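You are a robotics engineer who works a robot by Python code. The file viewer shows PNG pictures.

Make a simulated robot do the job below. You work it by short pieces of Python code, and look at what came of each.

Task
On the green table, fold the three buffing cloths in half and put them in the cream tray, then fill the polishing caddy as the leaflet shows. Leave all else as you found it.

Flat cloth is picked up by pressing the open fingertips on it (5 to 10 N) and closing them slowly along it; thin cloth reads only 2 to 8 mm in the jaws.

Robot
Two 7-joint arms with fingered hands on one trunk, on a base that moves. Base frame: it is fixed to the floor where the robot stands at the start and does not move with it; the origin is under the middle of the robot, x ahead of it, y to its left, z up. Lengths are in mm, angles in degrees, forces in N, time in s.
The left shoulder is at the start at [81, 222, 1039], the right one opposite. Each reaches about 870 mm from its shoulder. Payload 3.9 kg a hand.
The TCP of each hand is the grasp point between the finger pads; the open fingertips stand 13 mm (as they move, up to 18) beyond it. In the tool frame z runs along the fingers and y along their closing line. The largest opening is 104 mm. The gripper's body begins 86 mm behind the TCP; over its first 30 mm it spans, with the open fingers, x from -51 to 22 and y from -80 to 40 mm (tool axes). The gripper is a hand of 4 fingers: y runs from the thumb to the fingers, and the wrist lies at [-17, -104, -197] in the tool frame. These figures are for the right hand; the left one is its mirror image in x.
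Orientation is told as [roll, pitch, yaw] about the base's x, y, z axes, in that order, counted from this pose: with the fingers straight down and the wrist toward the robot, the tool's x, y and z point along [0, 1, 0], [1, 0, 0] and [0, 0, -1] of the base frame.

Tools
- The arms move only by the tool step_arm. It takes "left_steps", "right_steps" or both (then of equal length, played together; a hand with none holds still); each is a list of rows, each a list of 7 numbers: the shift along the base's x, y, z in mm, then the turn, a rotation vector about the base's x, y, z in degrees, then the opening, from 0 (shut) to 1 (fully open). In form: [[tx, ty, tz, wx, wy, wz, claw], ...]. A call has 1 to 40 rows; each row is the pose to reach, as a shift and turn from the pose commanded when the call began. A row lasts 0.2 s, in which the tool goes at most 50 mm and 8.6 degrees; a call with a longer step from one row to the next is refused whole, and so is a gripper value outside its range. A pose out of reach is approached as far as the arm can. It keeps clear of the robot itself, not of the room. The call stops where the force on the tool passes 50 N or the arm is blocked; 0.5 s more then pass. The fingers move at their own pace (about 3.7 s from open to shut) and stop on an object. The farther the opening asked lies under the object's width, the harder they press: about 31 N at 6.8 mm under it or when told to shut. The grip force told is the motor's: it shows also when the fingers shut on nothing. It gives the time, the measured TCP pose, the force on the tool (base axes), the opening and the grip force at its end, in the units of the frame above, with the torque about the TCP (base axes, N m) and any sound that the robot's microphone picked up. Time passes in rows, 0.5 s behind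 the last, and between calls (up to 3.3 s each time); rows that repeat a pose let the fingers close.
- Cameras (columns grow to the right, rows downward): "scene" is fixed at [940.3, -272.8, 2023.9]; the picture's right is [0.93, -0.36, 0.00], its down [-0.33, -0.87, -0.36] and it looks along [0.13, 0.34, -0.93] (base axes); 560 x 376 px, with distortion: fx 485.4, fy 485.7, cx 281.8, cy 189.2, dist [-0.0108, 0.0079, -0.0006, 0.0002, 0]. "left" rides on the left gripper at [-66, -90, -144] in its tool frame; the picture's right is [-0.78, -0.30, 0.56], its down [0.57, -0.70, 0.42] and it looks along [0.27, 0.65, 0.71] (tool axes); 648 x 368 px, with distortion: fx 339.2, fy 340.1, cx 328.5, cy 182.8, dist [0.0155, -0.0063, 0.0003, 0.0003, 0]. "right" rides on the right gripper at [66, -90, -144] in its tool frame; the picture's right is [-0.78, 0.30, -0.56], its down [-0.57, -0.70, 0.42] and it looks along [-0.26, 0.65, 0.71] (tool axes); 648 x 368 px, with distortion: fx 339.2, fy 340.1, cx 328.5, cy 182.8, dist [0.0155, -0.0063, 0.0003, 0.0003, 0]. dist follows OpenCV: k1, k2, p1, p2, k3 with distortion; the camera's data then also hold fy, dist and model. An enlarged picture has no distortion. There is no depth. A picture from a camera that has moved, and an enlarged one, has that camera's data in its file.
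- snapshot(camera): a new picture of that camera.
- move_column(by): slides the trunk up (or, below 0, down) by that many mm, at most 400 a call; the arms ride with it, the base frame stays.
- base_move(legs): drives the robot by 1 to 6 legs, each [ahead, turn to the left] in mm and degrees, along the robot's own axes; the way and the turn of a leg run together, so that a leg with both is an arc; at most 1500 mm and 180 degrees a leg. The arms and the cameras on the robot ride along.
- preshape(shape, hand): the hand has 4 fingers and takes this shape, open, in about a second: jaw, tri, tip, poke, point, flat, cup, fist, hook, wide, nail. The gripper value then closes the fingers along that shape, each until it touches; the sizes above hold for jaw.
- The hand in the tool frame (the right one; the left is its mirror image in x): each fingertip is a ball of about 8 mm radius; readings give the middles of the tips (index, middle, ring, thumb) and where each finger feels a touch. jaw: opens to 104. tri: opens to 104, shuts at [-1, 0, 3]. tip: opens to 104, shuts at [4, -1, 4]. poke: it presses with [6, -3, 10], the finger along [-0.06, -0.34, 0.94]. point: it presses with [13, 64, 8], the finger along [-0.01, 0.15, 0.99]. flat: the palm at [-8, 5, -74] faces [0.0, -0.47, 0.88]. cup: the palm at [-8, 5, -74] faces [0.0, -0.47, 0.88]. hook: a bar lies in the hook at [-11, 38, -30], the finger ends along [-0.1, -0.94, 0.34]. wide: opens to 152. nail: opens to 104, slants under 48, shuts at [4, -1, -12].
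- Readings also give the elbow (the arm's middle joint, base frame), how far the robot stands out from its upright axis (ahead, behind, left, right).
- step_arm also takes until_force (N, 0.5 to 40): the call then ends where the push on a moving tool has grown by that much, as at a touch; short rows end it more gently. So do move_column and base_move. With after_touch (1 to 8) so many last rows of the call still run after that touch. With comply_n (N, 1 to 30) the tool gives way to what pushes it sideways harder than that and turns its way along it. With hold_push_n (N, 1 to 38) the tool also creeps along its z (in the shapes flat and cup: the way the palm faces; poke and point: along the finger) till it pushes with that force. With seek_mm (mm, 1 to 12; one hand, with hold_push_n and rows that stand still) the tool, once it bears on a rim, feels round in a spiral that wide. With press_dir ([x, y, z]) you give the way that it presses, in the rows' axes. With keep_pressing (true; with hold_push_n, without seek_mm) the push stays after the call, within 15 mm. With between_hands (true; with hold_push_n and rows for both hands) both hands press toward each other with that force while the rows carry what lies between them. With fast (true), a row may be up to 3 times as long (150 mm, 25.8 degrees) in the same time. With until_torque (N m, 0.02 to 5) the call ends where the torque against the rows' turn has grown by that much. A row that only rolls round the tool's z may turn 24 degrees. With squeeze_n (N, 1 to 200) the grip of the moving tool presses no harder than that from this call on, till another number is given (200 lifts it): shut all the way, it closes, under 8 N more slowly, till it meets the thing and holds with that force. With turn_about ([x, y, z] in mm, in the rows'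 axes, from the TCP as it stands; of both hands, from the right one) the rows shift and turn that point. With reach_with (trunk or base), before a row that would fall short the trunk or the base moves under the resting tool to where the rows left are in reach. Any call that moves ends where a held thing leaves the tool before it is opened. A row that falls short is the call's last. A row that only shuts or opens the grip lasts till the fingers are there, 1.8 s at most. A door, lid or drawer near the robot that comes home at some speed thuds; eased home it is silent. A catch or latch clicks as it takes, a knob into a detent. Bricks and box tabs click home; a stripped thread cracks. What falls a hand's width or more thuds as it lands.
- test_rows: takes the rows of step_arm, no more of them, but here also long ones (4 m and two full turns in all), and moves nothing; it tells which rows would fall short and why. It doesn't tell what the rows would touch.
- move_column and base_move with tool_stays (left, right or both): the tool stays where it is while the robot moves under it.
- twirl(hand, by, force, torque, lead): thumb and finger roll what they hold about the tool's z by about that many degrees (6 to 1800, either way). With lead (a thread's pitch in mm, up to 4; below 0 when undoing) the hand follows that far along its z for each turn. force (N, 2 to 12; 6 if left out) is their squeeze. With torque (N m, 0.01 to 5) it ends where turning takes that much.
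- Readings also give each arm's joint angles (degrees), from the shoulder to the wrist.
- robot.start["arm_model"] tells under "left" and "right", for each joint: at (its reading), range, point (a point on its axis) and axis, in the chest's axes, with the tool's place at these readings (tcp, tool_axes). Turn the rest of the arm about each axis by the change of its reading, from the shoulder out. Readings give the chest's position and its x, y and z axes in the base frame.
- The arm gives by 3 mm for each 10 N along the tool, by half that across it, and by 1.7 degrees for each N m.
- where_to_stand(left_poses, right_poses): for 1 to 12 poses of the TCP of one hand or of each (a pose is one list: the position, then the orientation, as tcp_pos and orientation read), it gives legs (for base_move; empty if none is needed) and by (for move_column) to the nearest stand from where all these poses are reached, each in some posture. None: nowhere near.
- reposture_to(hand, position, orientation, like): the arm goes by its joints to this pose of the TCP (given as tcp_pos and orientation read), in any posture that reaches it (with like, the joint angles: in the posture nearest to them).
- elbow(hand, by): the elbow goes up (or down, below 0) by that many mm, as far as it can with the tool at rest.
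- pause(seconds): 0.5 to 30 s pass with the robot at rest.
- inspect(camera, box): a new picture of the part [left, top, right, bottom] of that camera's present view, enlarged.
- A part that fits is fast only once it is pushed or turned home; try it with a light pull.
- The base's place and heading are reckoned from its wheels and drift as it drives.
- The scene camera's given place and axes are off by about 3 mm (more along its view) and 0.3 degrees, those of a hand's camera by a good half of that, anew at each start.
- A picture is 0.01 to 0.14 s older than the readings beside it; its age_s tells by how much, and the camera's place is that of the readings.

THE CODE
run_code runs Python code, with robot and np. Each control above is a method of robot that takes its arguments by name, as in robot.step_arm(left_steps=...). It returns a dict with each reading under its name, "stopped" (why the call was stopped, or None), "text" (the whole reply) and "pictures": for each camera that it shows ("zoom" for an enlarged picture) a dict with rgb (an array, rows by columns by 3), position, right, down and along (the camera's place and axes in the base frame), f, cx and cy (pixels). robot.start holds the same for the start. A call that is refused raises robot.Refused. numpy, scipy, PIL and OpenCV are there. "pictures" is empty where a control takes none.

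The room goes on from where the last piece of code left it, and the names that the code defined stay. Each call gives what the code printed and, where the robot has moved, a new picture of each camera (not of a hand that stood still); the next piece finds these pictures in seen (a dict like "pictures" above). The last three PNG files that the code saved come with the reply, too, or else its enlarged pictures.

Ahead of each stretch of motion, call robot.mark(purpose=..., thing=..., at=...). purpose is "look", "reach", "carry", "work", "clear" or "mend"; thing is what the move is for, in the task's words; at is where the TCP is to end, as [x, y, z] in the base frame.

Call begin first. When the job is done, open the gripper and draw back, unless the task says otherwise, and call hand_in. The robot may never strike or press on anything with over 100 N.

Request:
begin()

```text
The code runs in /workdir/runs/start0.
clock: 0.0
left_tcp_pos: [633.2, 221.2, 844.9]
left_orientation: [-0.3, -0.3, 0.0]
left_wrist_force: [0.0, 0.0, 0.0]
left_torque: [0.0, 0.0, 0.0]
left_gripper_width: 103.7
left_grasp_force: 0.0
left_shape: jaw
left_fingertips: [[-11.2, 58.9, 2.4], [11.0, 60.9, 3.8], [34.6, 60.0, -0.2], [-1.1, -60.0, 0.9]]
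left_joint angles: [32.4, 17.8, -7.1, 105.2, 13.6, -97.0, 19.8]
left_elbow: [261.1, 289.0, 821.1]
right_tcp_pos: [590.6, -37.5, 932.3]
right_orientation: [-0.1, 0.1, -0.5]
right_wrist_force: [0.0, 0.0, 0.0]
right_torque: [0.0, 0.0, 0.0]
right_gripper_width: 103.7
right_grasp_force: 0.0
right_shape: jaw
right_fingertips: [[11.5, 58.5, 3.2], [-11.2, 60.0, 4.5], [-35.1, 58.9, -0.5], [0.1, -59.7, 1.7]]
right_joint angles: [81.4, 51.4, -56.3, 95.4, -117.9, 85.6, -121.3]
right_elbow: [343.0, -360.0, 1074.0]
trunk travel left (down, up): [-489.0, 451.0]
robot x, y, heading: [0.4, 1.0, 0.1]
stands out: [710.0, 240.0, 360.0, 430.0]
chest position: [0.2, 0.1, 1036.4]
chest axes: [[1.0, 0.0, -0.0002], [0.0, 1.0, 0.0], [0.0002, 0.0, 1.0]]
at 0 s; pictures: scene, right, left
```

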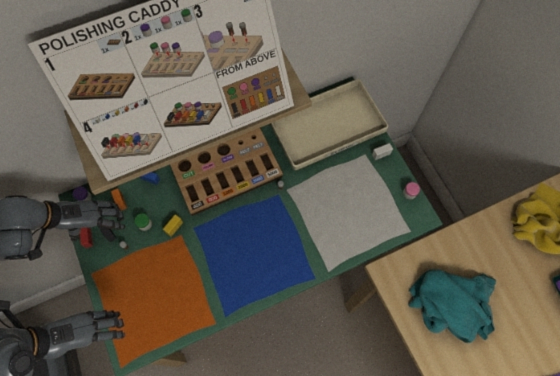

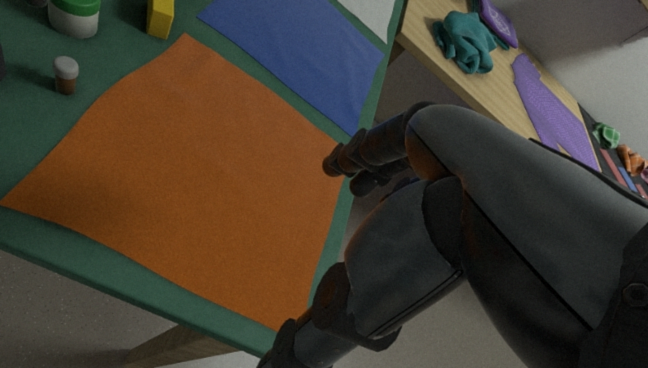

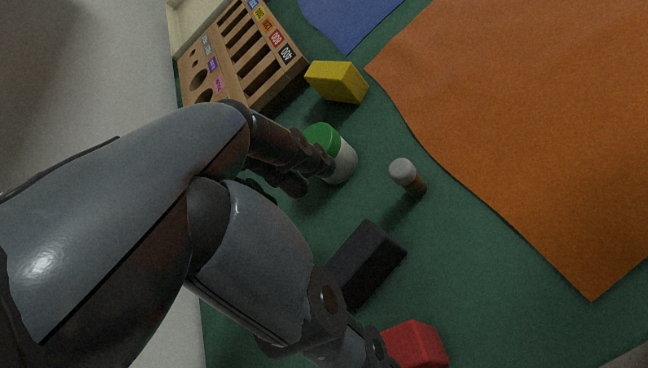

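```python
import numpy as np, json
from PIL import Image
print({k:(type(v)) for k,v in robot.start.items()})
for c,p in robot.start['pictures'].items():
    print(c,{k:v for k,v in p.items() if k!='rgb'})
print(robot.start['arm_model'])
r=robot.inspect(camera='scene',box=[20,0,320,200])
print(r['text'])
z=r['pictures']['zoom']; print(z['rgb'].shape)
```

```text
{'stopped': <class 'NoneType'>, 'text': <class 'str'>, 'clock': <class 'float'>, 'left_tcp_pos': <class 'list'>, 'left_orientation': <class 'list'>, 'left_wrist_force': <class 'list'>, 'left_torque': <class 'list'>, 'left_gripper_width': <class 'float'>, 'left_grasp_force': <class 'float'>, 'left_shape': <class 'str'>, 'left_fingertips': <class 'list'>, 'left_joint angles': <class 'list'>, 'left_elbow': <class 'list'>, 'right_tcp_pos': <class 'list'>, 'right_orientation': <class 'list'>, 'right_wrist_force': <class 'list'>, 'right_torque': <class 'list'>, 'right_gripper_width': <class 'float'>, 'right_grasp_force': <class 'float'>, 'right_shape': <class 'str'>, 'right_fingertips': <class 'list'>, 'right_joint angles': <class 'list'>, 'right_elbow': <class 'list'>, 'trunk travel left (down, up)': <class 'list'>, 'robot x, y, heading': <class 'list'>, 'stands out': <class 'list'>, 'chest position': <class 'list'>, 'chest axes': <class 'list'>, 'pictures': <class 'dict'>, 'arm_model': <class 'dict'>}
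scene {'position': array([ 940.3, -272.8, 2023.9]), 'right': array([ 0.9332, -0.3594,  0.    ]), 'down': array([-0.3349, -0.8697, -0.3625]), 'along': array([ 0.1303,  0.3383, -0.932 ]), 'f': 485.4, 'cx': 281.8, 'cy': 189.2, 'fy': 485.7, 'dist': array([-0.0108,  0.0079, -0.0006,  0.0002,  0.    ]), 'model': 'radial', 'age_s': 0.13}
right {'position': array([ 502.2,   29.4, 1076.5]), 'right': array([ 0.2912, -0.7768,  0.5584]), 'down': array([-0.7059, -0.5684, -0.4227]), 'along': array([ 0.6458, -0.271 , -0.7139]), 'f': 339.2, 'cx': 328.5, 'cy': 182.8, 'fy': 340.1, 'dist': array([ 0.0155, -0.0063,  0.0003,  0.0003,  0.    ]), 'model': 'radial', 'age_s': 0.137}
left {'position': array([542.5, 156. , 987.9]), 'right': array([-0.2916, -0.7787, -0.5555]), 'down': array([-0.6997,  0.5696, -0.4312]), 'along': array([ 0.6521,  0.263 , -0.711 ]), 'f': 339.2, 'cx': 328.5, 'cy': 182.8, 'fy': 340.1, 'dist': array([ 0.0155, -0.0063,  0.0003,  0.0003,  0.    ]), 'model': 'radial', 'age_s': 0.133}
{'left': {'at': [32.42, 17.76, -7.05, 105.2, 13.56, -97.03, 19.8], 'range': [[-66.0, 170.0], [-23.0, 147.0], [-147.0, 147.0], [2.0, 144.0], [-164.0, 164.0], [-115.0, 115.0], [-172.0, 172.0]], 'point': [[69.8, 153.5, 0.1], [80.8, 222.1, 3.1], [127.3, 244.5, -66.5], [260.8, 288.8, -215.1], [355.7, 257.8, -162.0], [527.1, 238.7, 4.6], [560.5, 238.6, -39.1]], 'axis': [[0.0001, -0.9553, -0.2955], [0.8441, -0.1584, 0.5123], [-0.5362, -0.2589, 0.8034], [-0.0983, -0.9261, -0.3641], [-0.6684, 0.3325, -0.6654], [-0.2684, -0.9421, -0.2012], [-0.6067, 0.0031, 0.7949]], 'slides': [False, False, False, False, False, False, False], 'tcp': [632.8, 221.1, -191.2], 'tool_axes': [[-0.0008, 1.0, -0.0045], [1.0, 0.0009, 0.0061], [0.0061, -0.0045, -1.0]]}, 'right': {'at': [81.35, 51.39, -56.3, 95.4, -117.9, 85.63,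 -121.26], 'range': [[-66.0, 170.0], [-23.0, 147.0], [-147.0, 147.0], [2.0, 144.0], [-164.0, 164.0], [-115.0, 115.0], [-172.0, 172.0]], 'point': [[69.8, -153.6, 0.1], [90.1, -217.9, 16.8], [161.0, -267.7, 20.9], [342.8, -360.0, 38.0], [419.4, -282.2, 67.2], [485.7, -53.2, 93.0], [518.8, -53.5, 49.0]], 'axis': [[-0.0001, -0.9553, 0.2955], [-0.1502, -0.2921, -0.9445], [0.8177, -0.5737, 0.0474], [-0.1834, -0.1816, 0.9661], [0.4663, 0.8492, 0.2481], [-0.679, 0.5233, -0.515], [0.601, -0.0067, -0.7992]], 'slides': [False, False, False, False, False, False, False], 'tcp': [590.1, -37.7, -103.7], 'tool_axes': [[0.0081, 1.0, -0.0023], [1.0, -0.0081, -0.001], [-0.001, -0.0023, -1.0]]}}
1.86 times; it has an f, cx and cy of its own
(375, 560, 3)
at 0 s; pictures: 002_zoom.png
```

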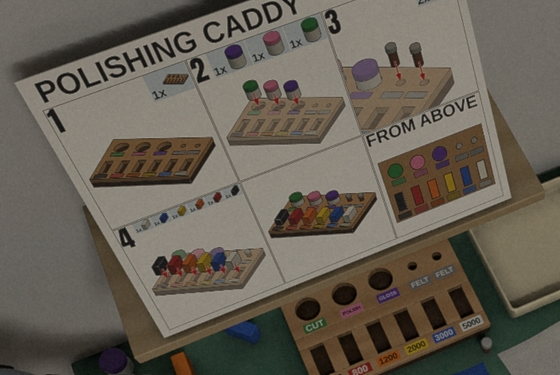

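```python
import cv2
def zoom(cam,box,name=None,scale=2):
    r=robot.inspect(camera=cam,box=box)
    z=r['pictures']['zoom']
    if name:
        im=Image.fromarray(z['rgb']); im=im.resize((int(im.width*scale),int(im.height*scale)),Image.LANCZOS)
        a=np.asarray(im).astype(float); a=255*(a/255)**0.7
        Image.fromarray(a.astype(np.uint8)).save(name)
    return z
z1=zoom('scene',[110,0,210,90],'a.png')
z2=zoom('scene',[190,0,300,125],'b.png')
z3=zoom('scene',[70,85,230,180],'c.png')
```

```text
at 0 s; pictures: a.png, b.png, c.png
```

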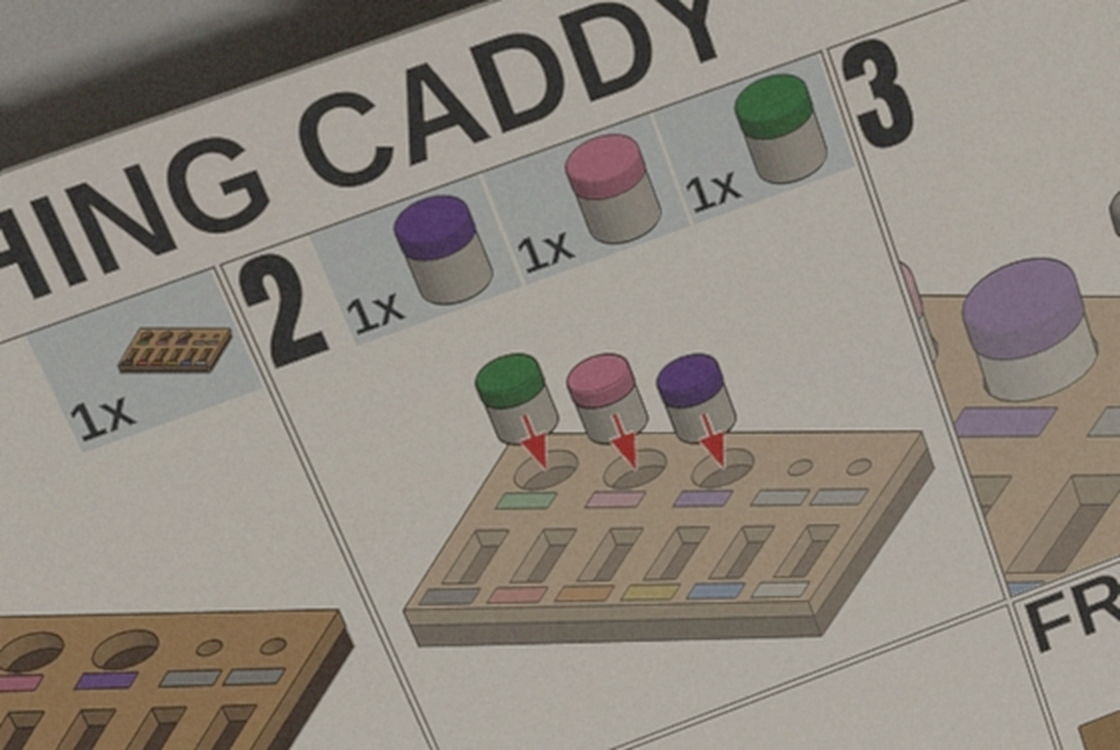

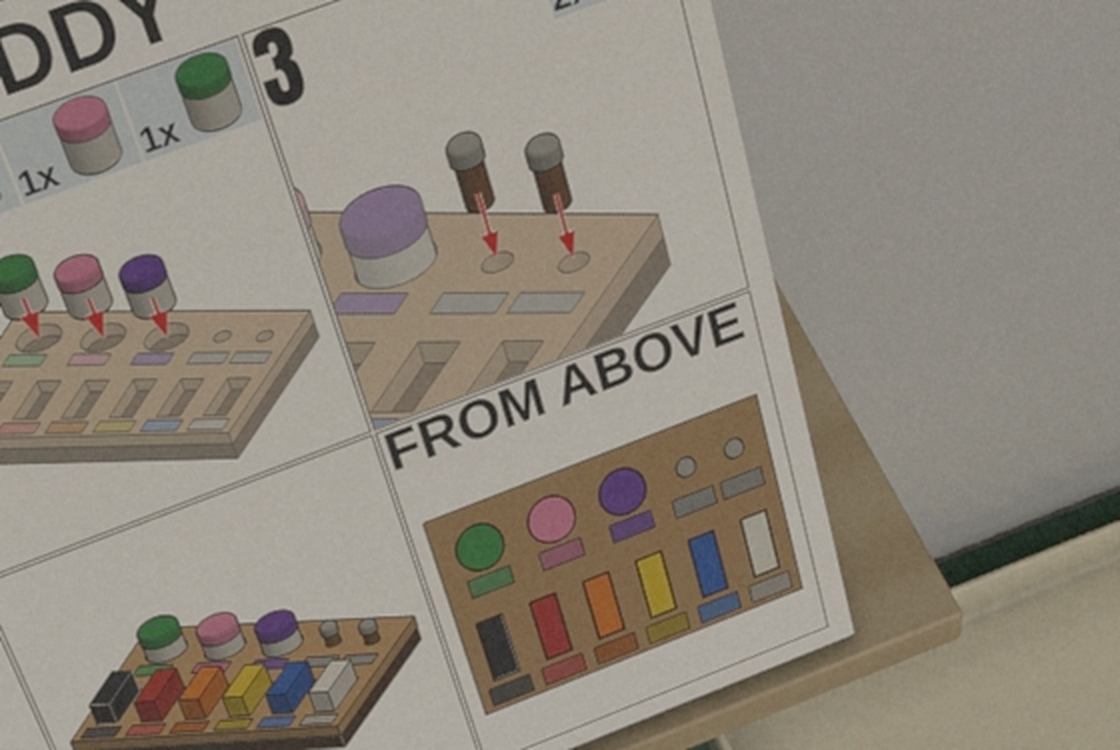

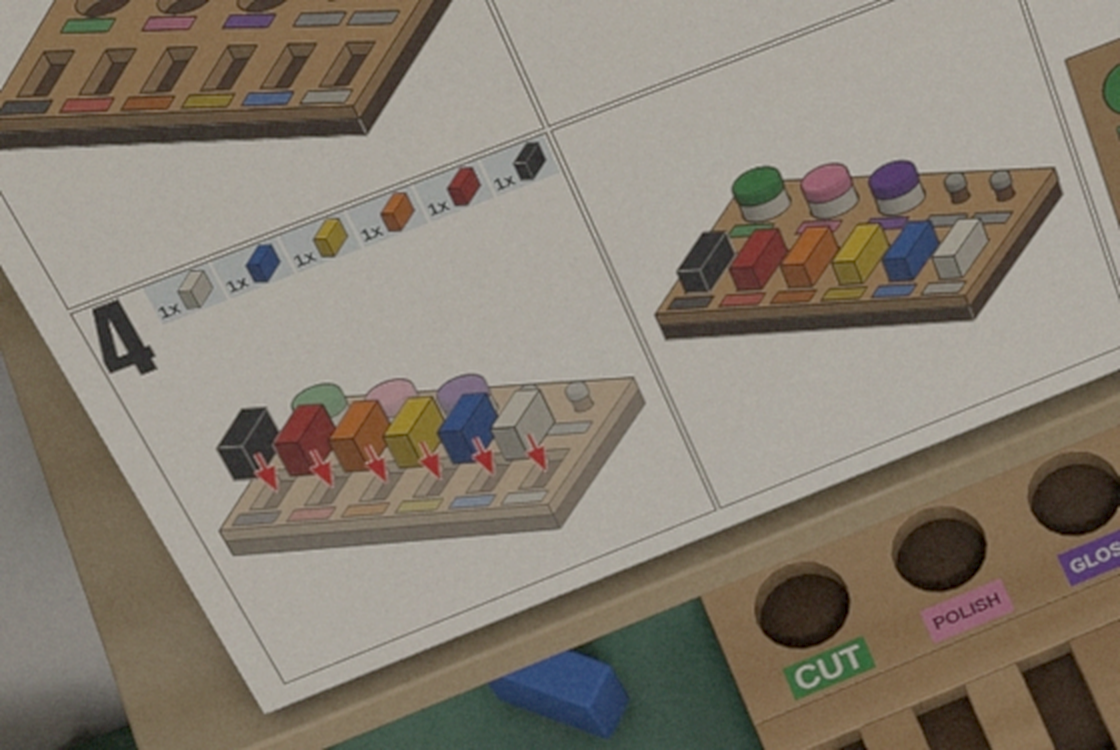

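```python
z4=zoom('scene',[50,160,200,265],'a.png')
z5=zoom('scene',[160,115,305,220],'b.png')
z6=zoom('scene',[260,70,460,220],'c.png')
```

```text
at 0 s; pictures: a.png, b.png, c.png
```

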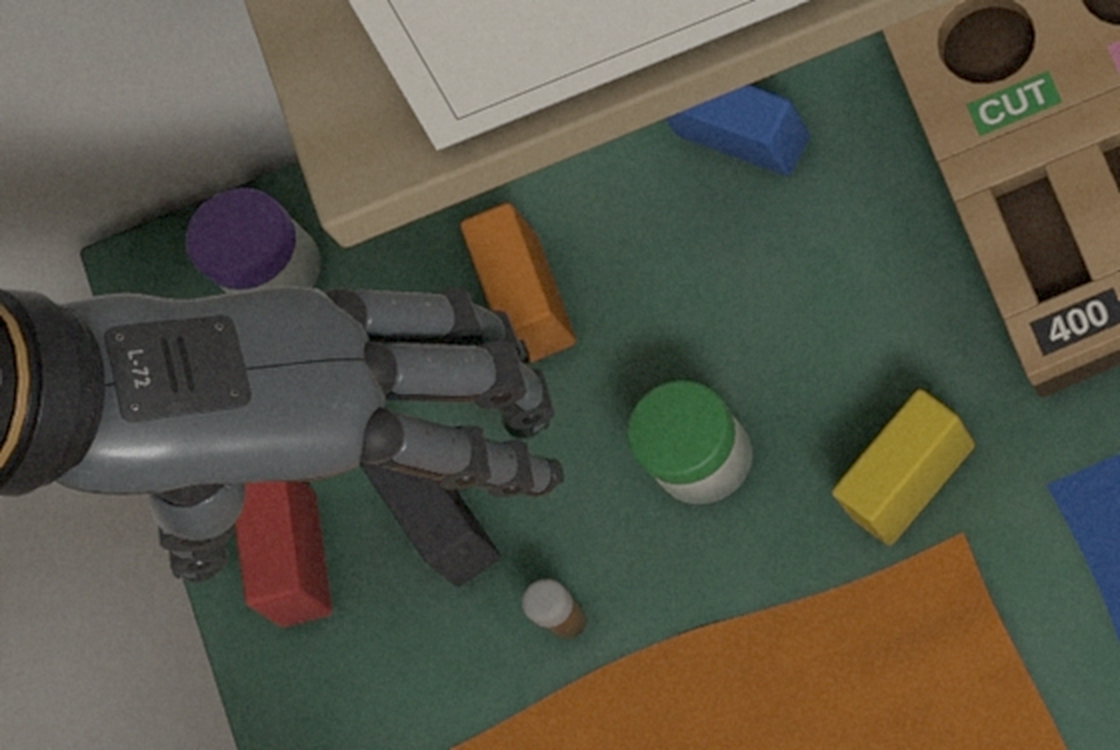

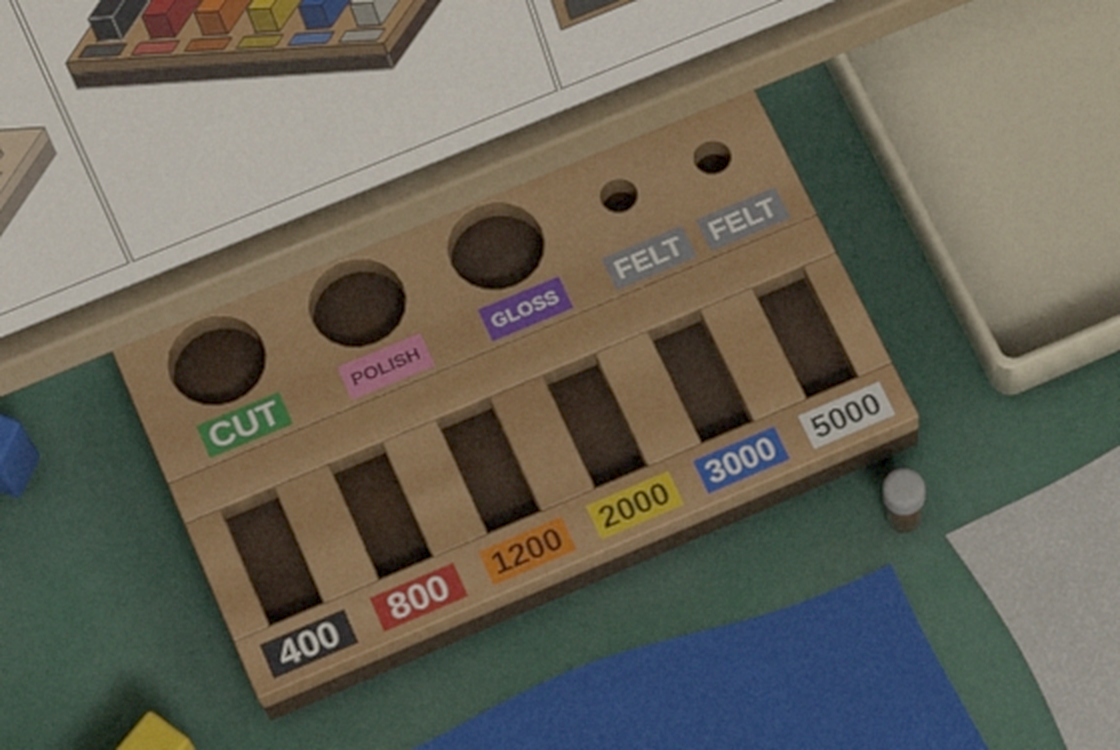

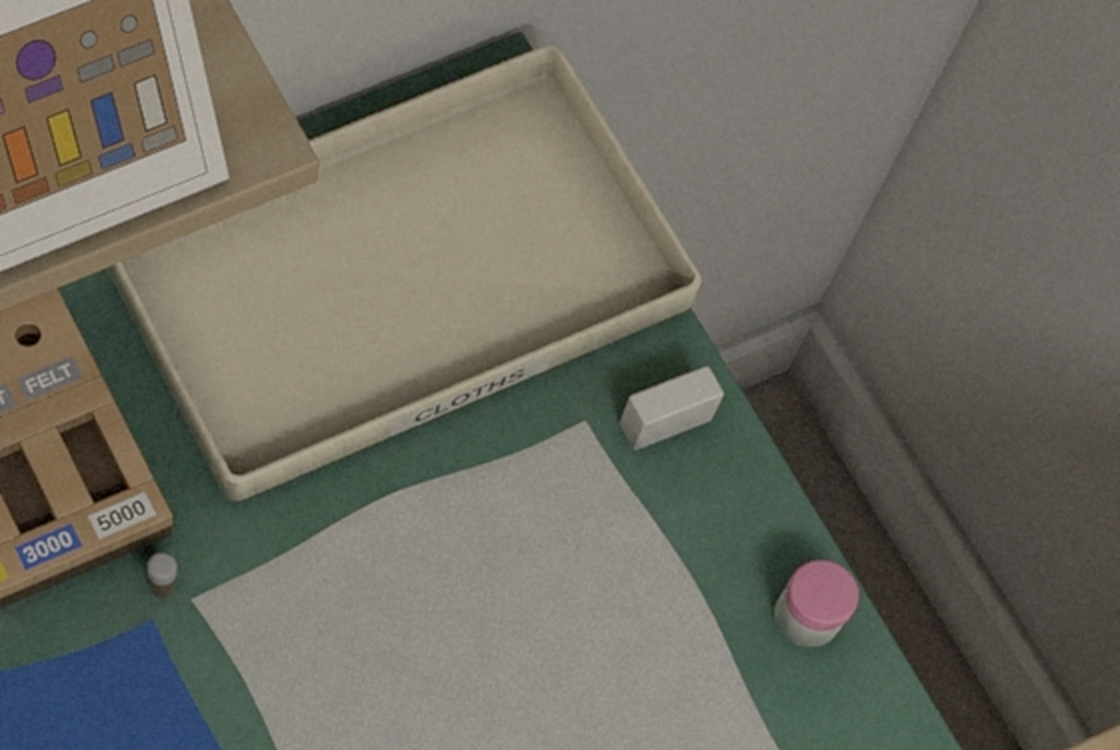

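```python
def ray(p,u,v):
    fy=p.get('fy',p['f']) or p['f']
    d=p.get('dist',None)
    if d is not None and np.any(d):
        K=np.array([[p['f'],0,p['cx']],[0,fy,p['cy']],[0,0,1.]])
        x,y=cv2.undistortPoints(np.array([[[u,v]]],float),K,np.array(d,float))[0,0]
    else:
        x=(u-p['cx'])/p['f']; y=(v-p['cy'])/fy
    w=x*np.array(p['right'])+y*np.array(p['down'])+np.array(p['along'])
    return np.array(p['position'],float),w/np.linalg.norm(w)
def onz(p,u,v,z):
    o,w=ray(p,u,v); return o+w*(z-o[2])/w[2]
def proj(p,P):
    P=np.atleast_2d(np.array(P,float))-np.array(p['position'])
    x=P@np.array(p['right']); y=P@np.array(p['down']); z=P@np.array(p['along'])
    x=x/z;y=y/z
    d=p.get('dist',None)
    if d is not None:
        k1,k2,p1,p2,k3=d; r2=x*x+y*y; f=1+k1*r2+k2*r2*r2+k3*r2**3
        x,y=x*f+2*p1*x*y+p2*(r2+2*x*x), y*f+p1*(r2+2*y*y)+2*p2*x*y
    fy=p.get('fy',p['f']) or p['f']
    out=np.stack([p['f']*x+p['cx'],fy*y+p['cy']],-1)
    out[z<=0]=-1e4
    return out
def tri(obs):
    A=np.zeros((3,3));b=np.zeros(3);R=[]
    for p,u,v in obs:
        o,w=ray(p,u,v);M=np.eye(3)-np.outer(w,w);A+=M;b+=M@o;R.append((o,M))
    X=np.linalg.solve(A,b)
    return X.round(1),[round(float(np.linalg.norm(M@(X-o))),1) for o,M in R]
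S=robot.start['pictures']
print({k:v for k,v in z4.items() if k!='rgb'})
print(tri([(S['right'],185,32),(S['left'],365,68),(z4,964/2,533/2)]))
print(tri([(S['right'],0,204),(S['left'],591,302),(S['scene'],92,273)]))
print(tri([(S['right'],197,17),(S['left'],345,55),(z4,1049/2,484/2)]))
print('bob',tri([(S['right'],66,64),(S['left'],401,168),(z4,547/2,602/2)]))
print('green',tri([(S['left'],320,141),(z4,680/2,428/2)]))
for c in ['left','right']:
    a=S[c]['rgb']; im=Image.fromarray(a).resize((1296,736),Image.LANCZOS); Image.fromarray((255*(np.asarray(im)/255)**0.7).astype(np.uint8)).save(c+'.png')
a=S['scene']['rgb']; im=Image.fromarray(a).resize((1120,752),Image.LANCZOS); Image.fromarray((255*(np.asarray(im)/255)**0.7).astype(np.uint8)).save('scene.png')
```

```text
{'position': array([ 940.3, -272.8, 2023.9]), 'right': array([ 0.9332, -0.3594,  0.    ]), 'down': array([-0.3349, -0.8697, -0.3625]), 'along': array([ 0.1303,  0.3383, -0.932 ]), 'f': 1731.5, 'cx': 840.4, 'cy': 104.1, 'age_s': 0.13}
(array([820.3, 150.1, 785.5]), [3.4, 1.9, 1.7])
(array([574.4, 134. , 782.9]), [3.8, 2.4, 3.1])
(array([855.4, 156.8, 786. ]), [4.8, 3.5, 1.6])
bob (array([676.3, 169.9, 814.2]), [3.1, 1.7, 1.5])
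green (array([737.8, 213.2, 819.9]), [1.7, 1.7])
at 0 s; pictures: left.png, right.png, scene.png
```

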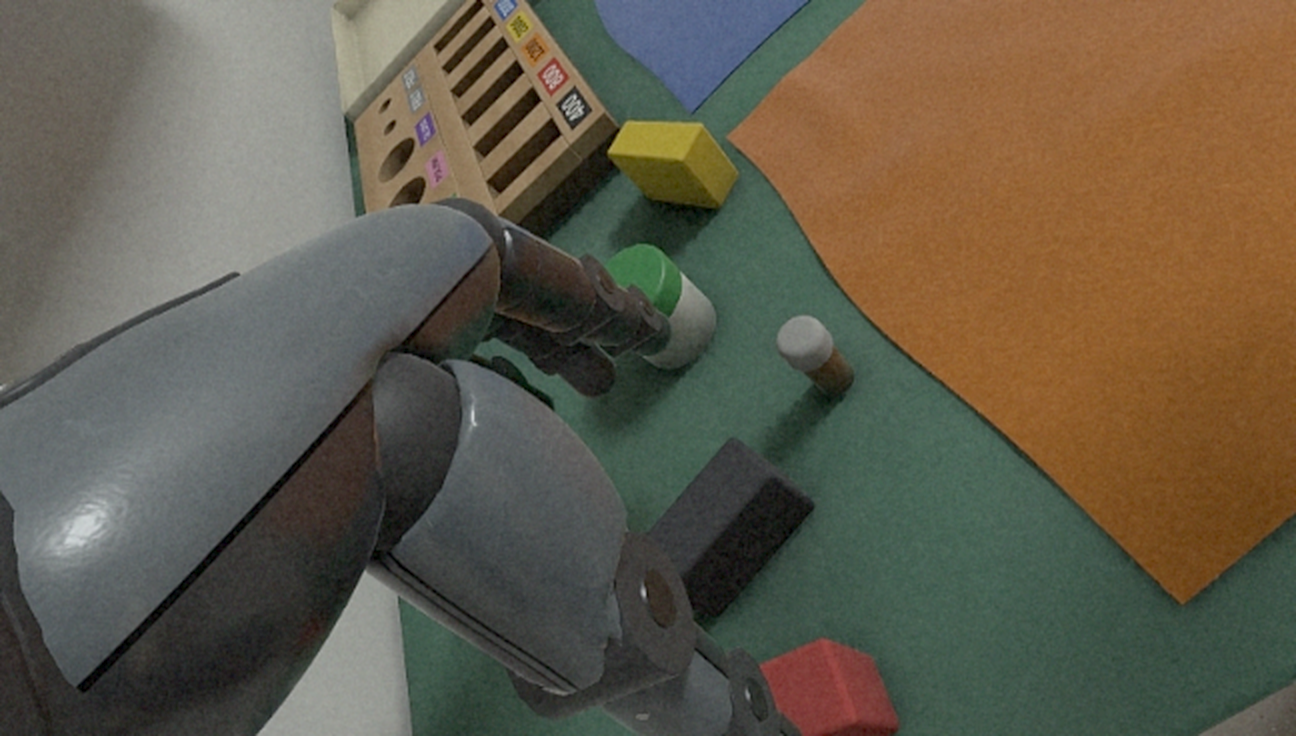

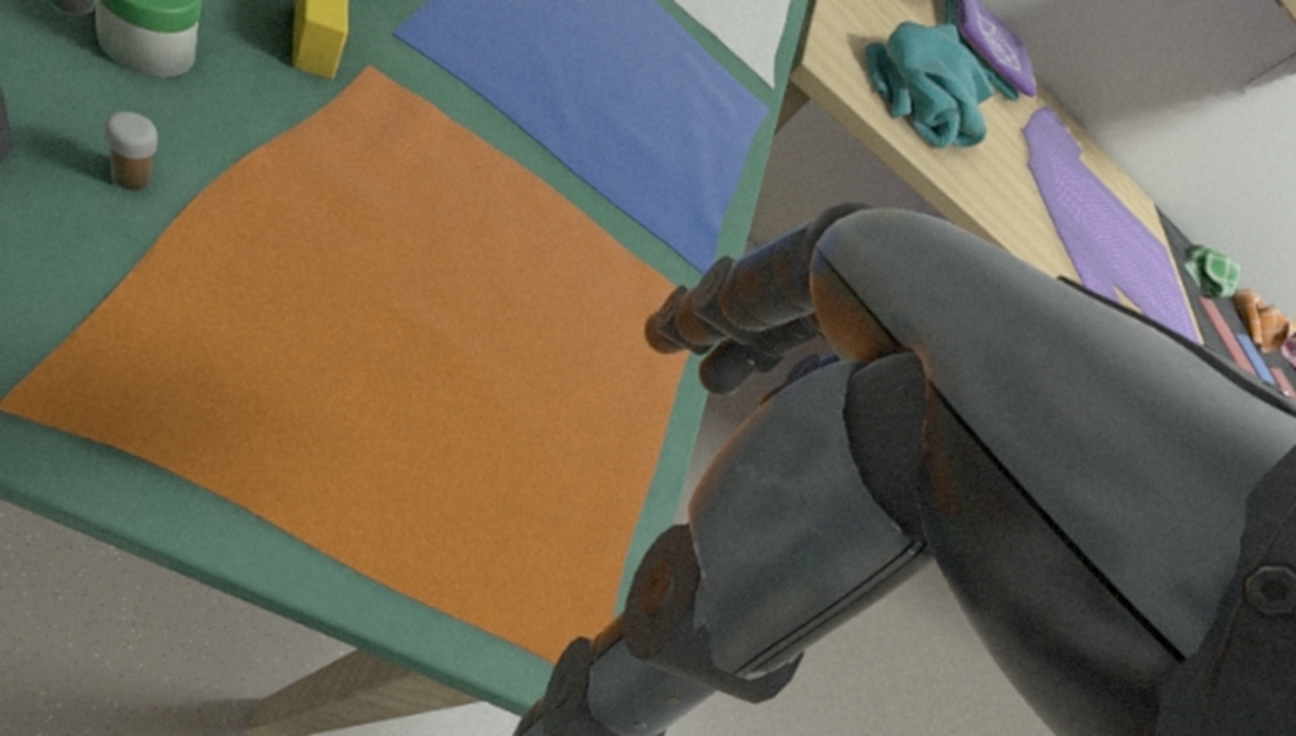

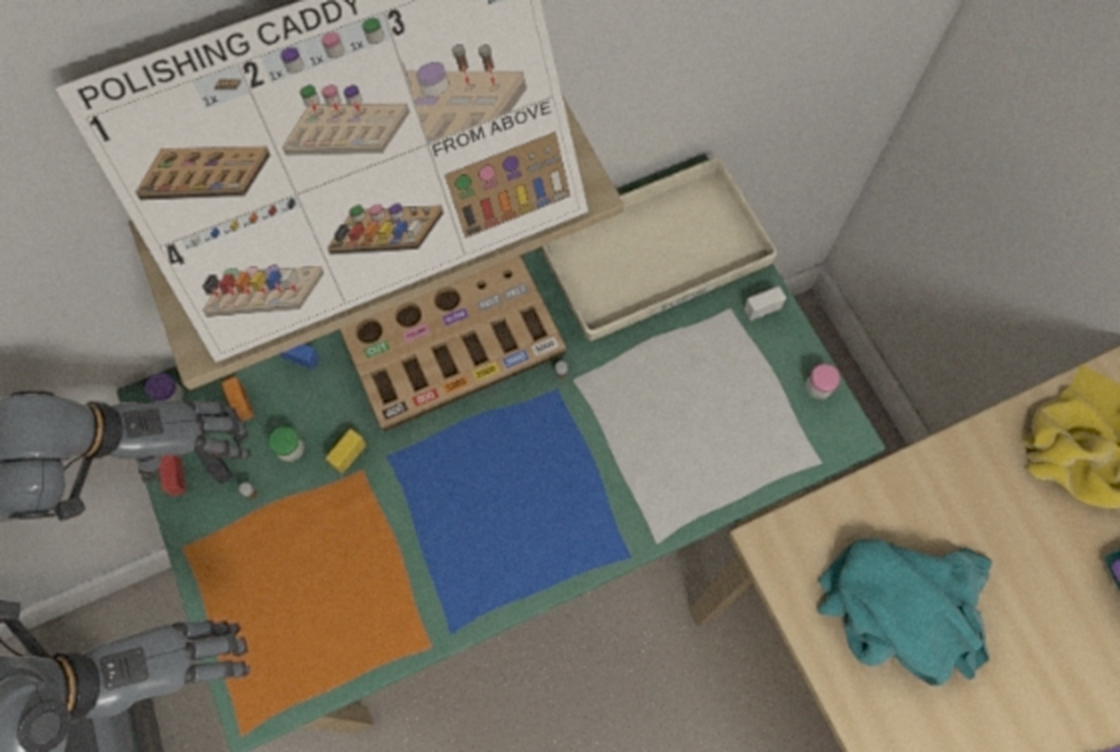

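```python
ZT=782.
from PIL import ImageDraw
def gam(a,g=0.7): return (255*(np.asarray(a)/255.)**g).astype(np.uint8)
def topview(pics,x0,x1,y0,y1,z,res=1.0,grid=50,name=None):
    xs=np.arange(x0,x1,res); ys=np.arange(y1,y0,-res)
    X,Y=np.meshgrid(xs,ys); P=np.stack([X.ravel(),Y.ravel(),np.full(X.size,z)],1)
    out=np.zeros(X.shape+(3,),np.uint8)
    for p in pics:
        uv=proj(p,P).reshape(X.shape+(2,)).astype(np.float32)
        h,w=p['rgb'].shape[:2]
        m=(uv[...,0]>1)&(uv[...,0]<w-2)&(uv[...,1]>1)&(uv[...,1]<h-2)
        im=cv2.remap(np.ascontiguousarray(p['rgb']),uv[...,0],uv[...,1],cv2.INTER_CUBIC)
        out[m]=im[m]
    if name:
        im=Image.fromarray(gam(out)); d=ImageDraw.Draw(im,'RGBA')
        if grid:
            for x in np.arange(np.ceil(x0/grid)*grid,x1,grid):
                d.line([((x-x0)/res,0),((x-x0)/res,im.height)],fill=(255,255,255,70)); d.text(((x-x0)/res+2,2),str(int(x)),fill=(255,255,0,255))
            for y in np.arange(np.ceil(y0/grid)*grid,y1,grid):
                d.line([(0,(y1-y)/res),(im.width,(y1-y)/res)],fill=(255,255,255,70)); d.text((2,(y1-y)/res+2),str(int(y)),fill=(255,255,0,255))
        im.save(name)
    return out
def mosaic(boxes):
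    return [robot.inspect(camera='scene',box=b)['pictures']['zoom'] for b in boxes]
boxes=[[x,y,x+150,y+100] for x in (40,175,310) for y in (60,135,210,276)]
M0=mosaic(boxes)
_=topview([S['scene']]+M0,450,1750,-450,500,ZT,1.0,50,'top.png')
print({k:v for k,v in robot.start.items() if k in('stands out',)})
```

```text
{'stands out': [710.0, 240.0, 360.0, 430.0]}
at 0 s; pictures: top.png
```

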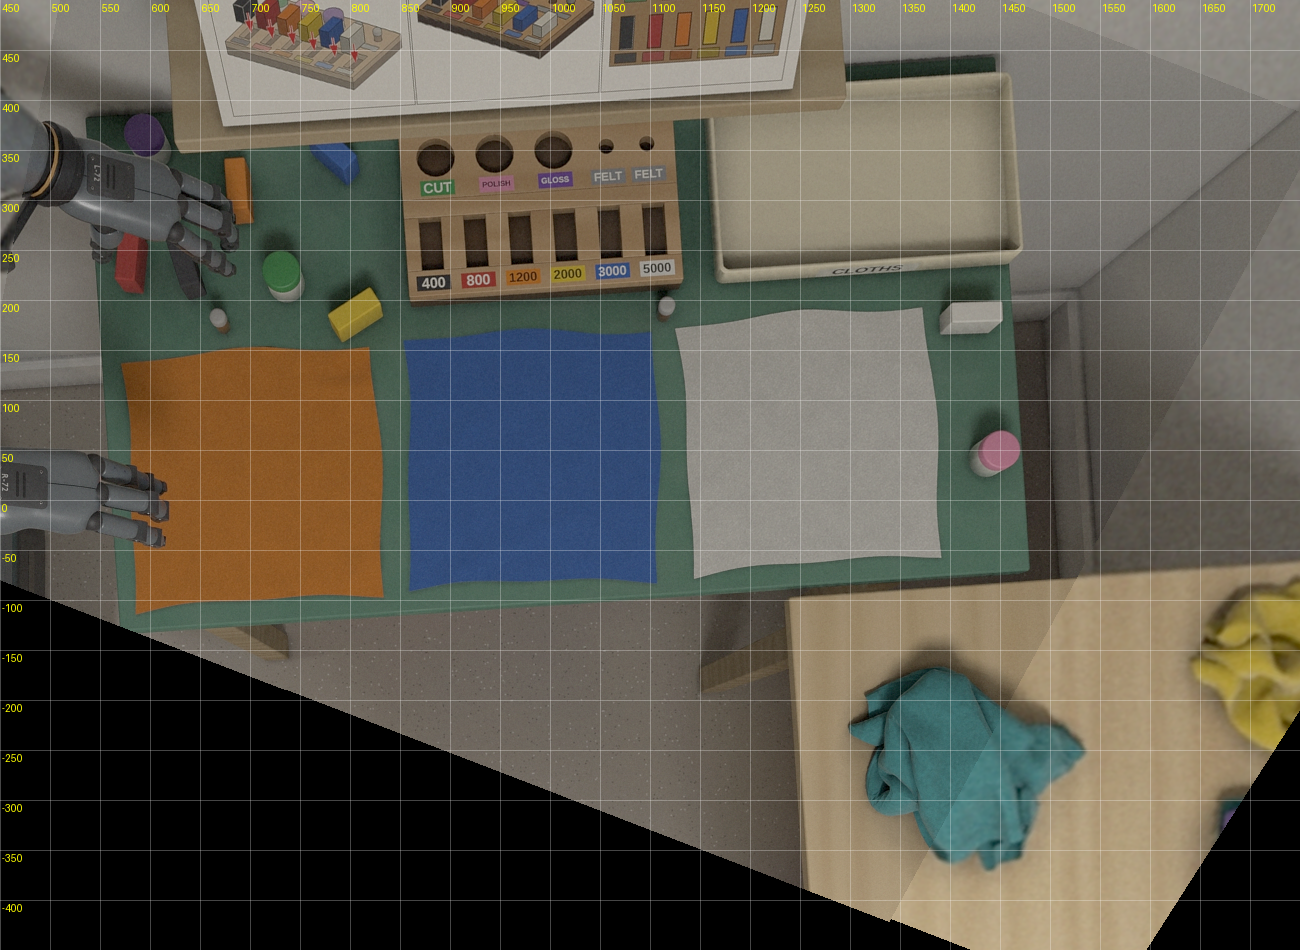

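```python
sc=S['scene']
for n,uv in dict(tblBL=(119,388),tblBR=(707,155),tblFR=(884,446),tblFL=(232,750)).items():
    print(n,onz(sc,uv[0]/2,uv[1]/2,ZT).round())
for n,uv in dict(base1=(30,625),base2=(165,570),corner=(805,290),rightw=(905,440)).items():
    print(n,onz(sc,uv[0]/2,uv[1]/2,0).round())
for z in (1000,1100,1150,1200,1250,1300):
    print(z,[onz(sc,u/2,v/2,z).round()[:2].tolist() for u,v in [(133,225),(565,100),(187,378),(622,200)]])
print('floor coverage',[onz(sc,u,v,0).round()[:2].tolist() for u,v in [(0,375),(280,375),(559,375)]])
print('wood corner',tri([(sc,731/2,531/2),(S['right'],802/2,62/2)]))
print('wood leg',onz(sc,697/2,620/2,0),'green leg',onz(sc,372/2,722/2,0))
_=topview([S['right'],sc],0,2600,-1600,600,0,2.0,200,'a.png')
_=topview([S['right']],500,3100,-1800,400,782,2.0,200,'b.png')
z=zoom('right',[380,0,648,230],'c.png')
```

```text
tblBL [540. 384. 782.]
tblBR [1446.  437.  782.]
tblFR [1479.  -67.  782.]
tblFL [ 572. -125.  782.]
base1 [ 12. 349.   0.]
base2 [295. 361.   0.]
corner [1825.  466.    0.]
rightw [1868.   59.    0.]
1000 [[669.0, 471.0], [1222.0, 453.0], [685.0, 253.0], [1234.0, 291.0]]
1100 [[696.0, 399.0], [1194.0, 382.0], [710.0, 201.0], [1205.0, 236.0]]
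1150 [[709.0, 362.0], [1181.0, 347.0], [723.0, 176.0], [1191.0, 208.0]]
1200 [[722.0, 326.0], [1167.0, 311.0], [735.0, 150.0], [1176.0, 181.0]]
1250 [[735.0, 290.0], [1153.0, 276.0], [747.0, 124.0], [1162.0, 153.0]]
1300 [[749.0, 253.0], [1139.0, 240.0], [760.0, 99.0], [1148.0, 126.0]]
floor coverage [[-85.0, 131.0], [937.0, -261.0], [1954.0, -654.0]]
wood corner (array([1238.8, -100.3,  784. ]), [2.5, 2.5])
wood leg [1287.27232171 -129.68369821    0.        ] green leg [610.08916422 -79.97587666   0.        ]
at 0 s; pictures: a.png, b.png, c.png
```

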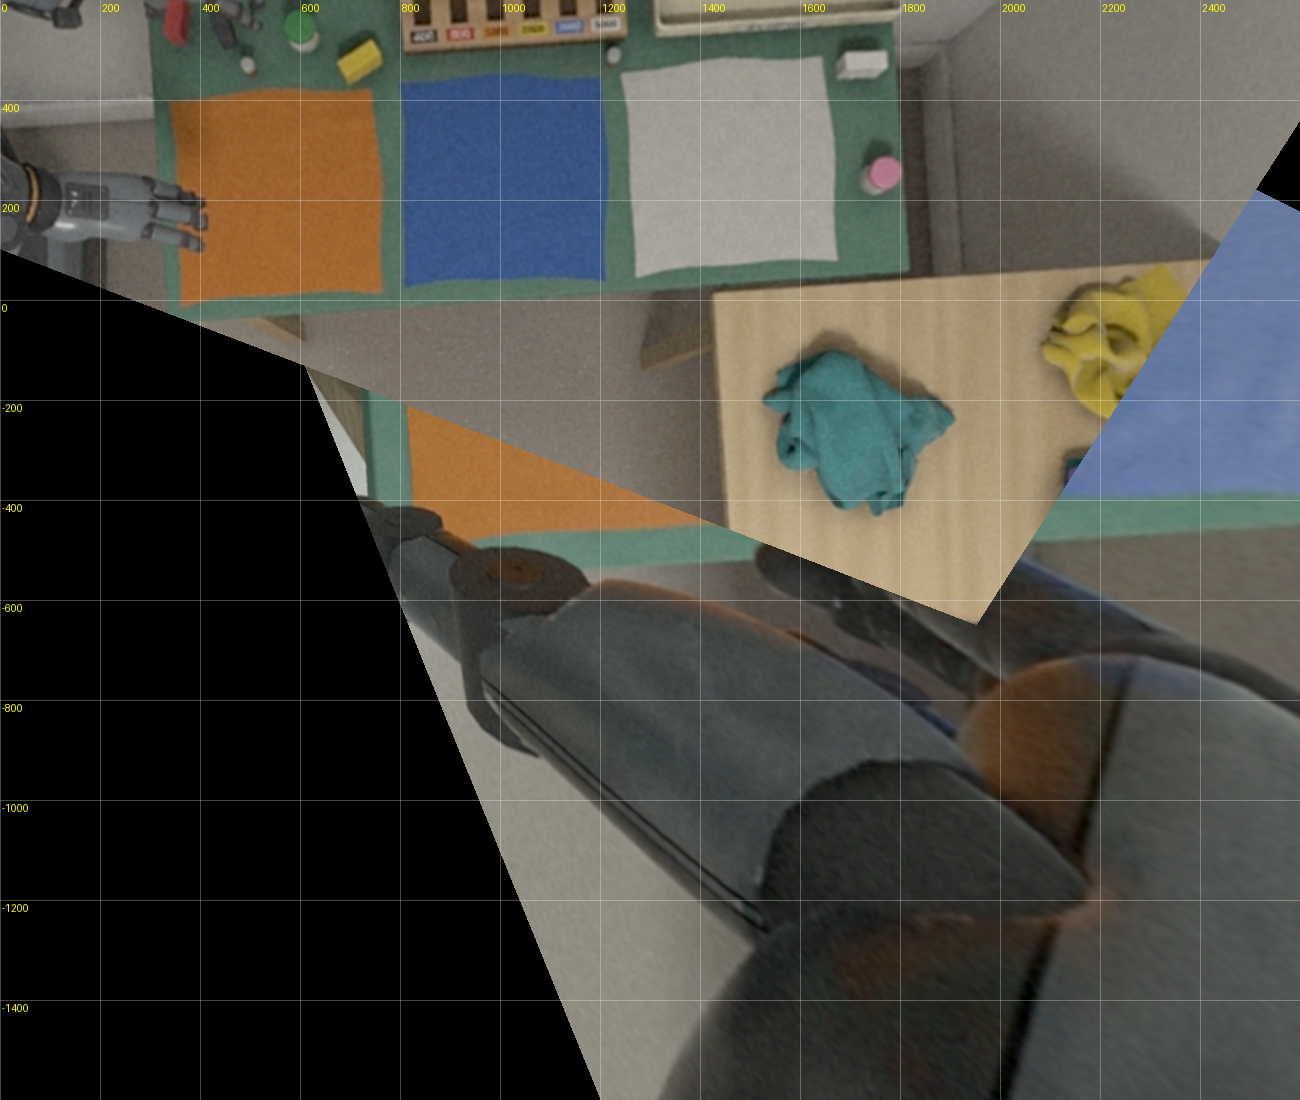

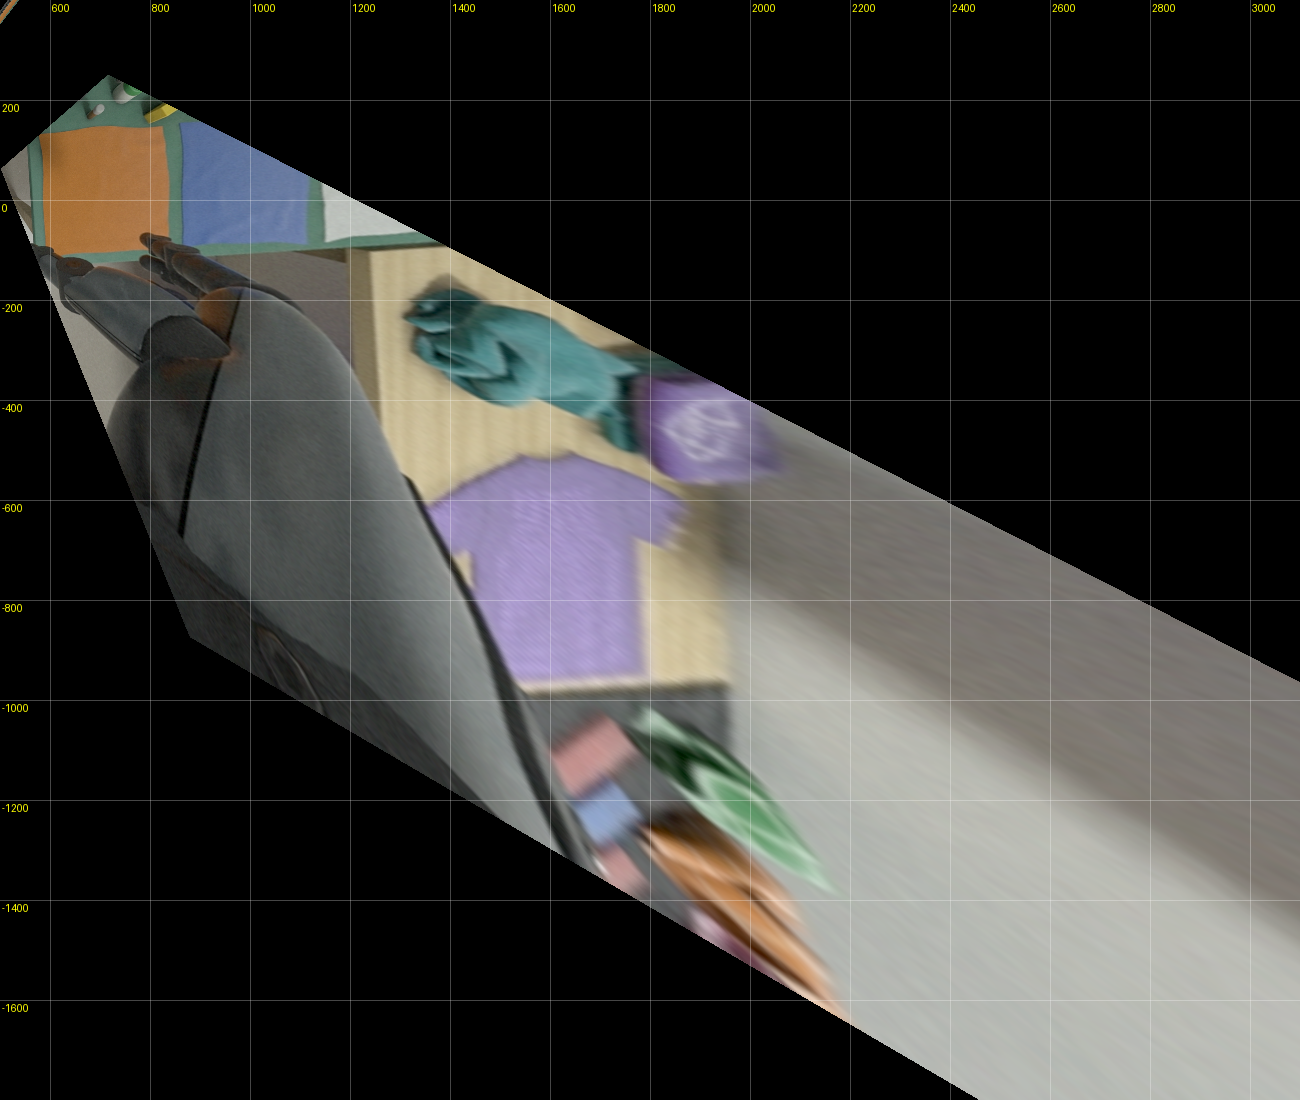

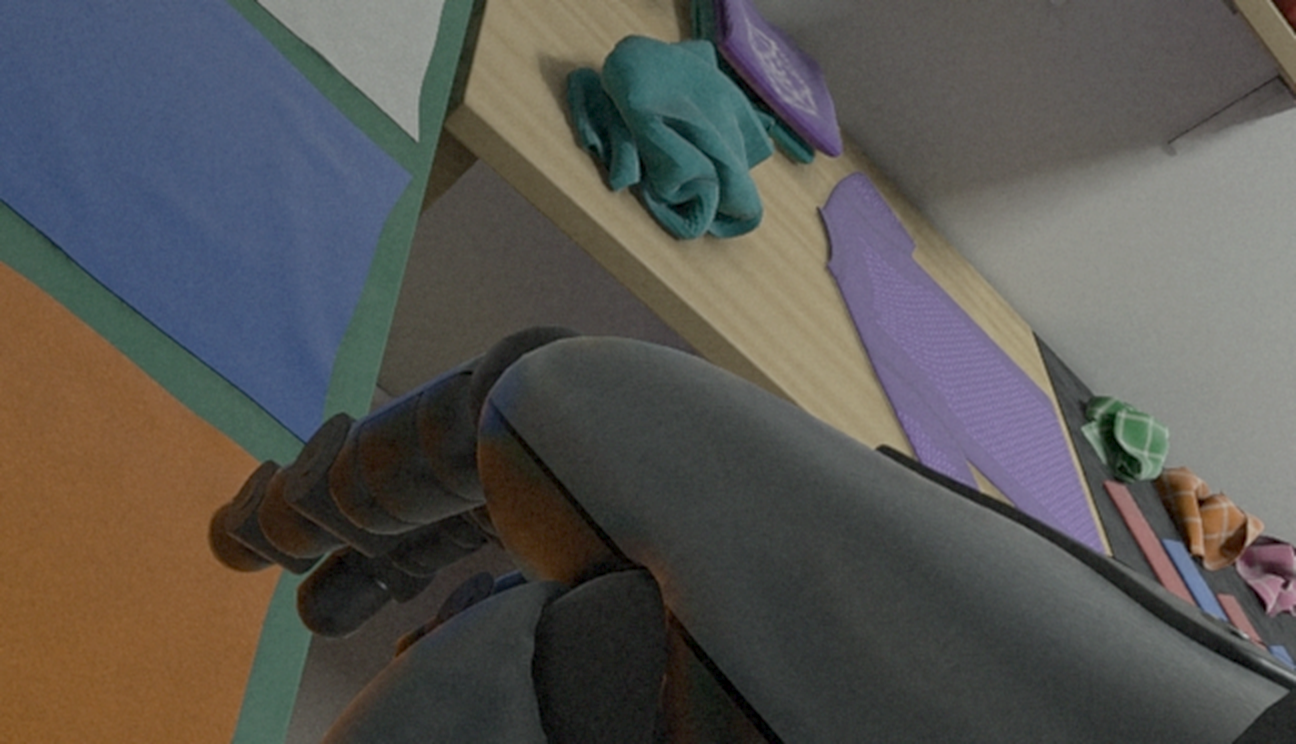

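```python
za=zoom('scene',[40,90,145,205],'a.png')
zb=zoom('scene',[255,35,400,180],'b.png')
zc=zoom('scene',[0,260,175,376],'c.png')
print(za['rgb'].shape,zb['rgb'].shape,zc['rgb'].shape)
```

```text
(375, 560, 3) (375, 560, 3) (375, 560, 3)
at 0 s; pictures: a.png, b.png, c.png
```

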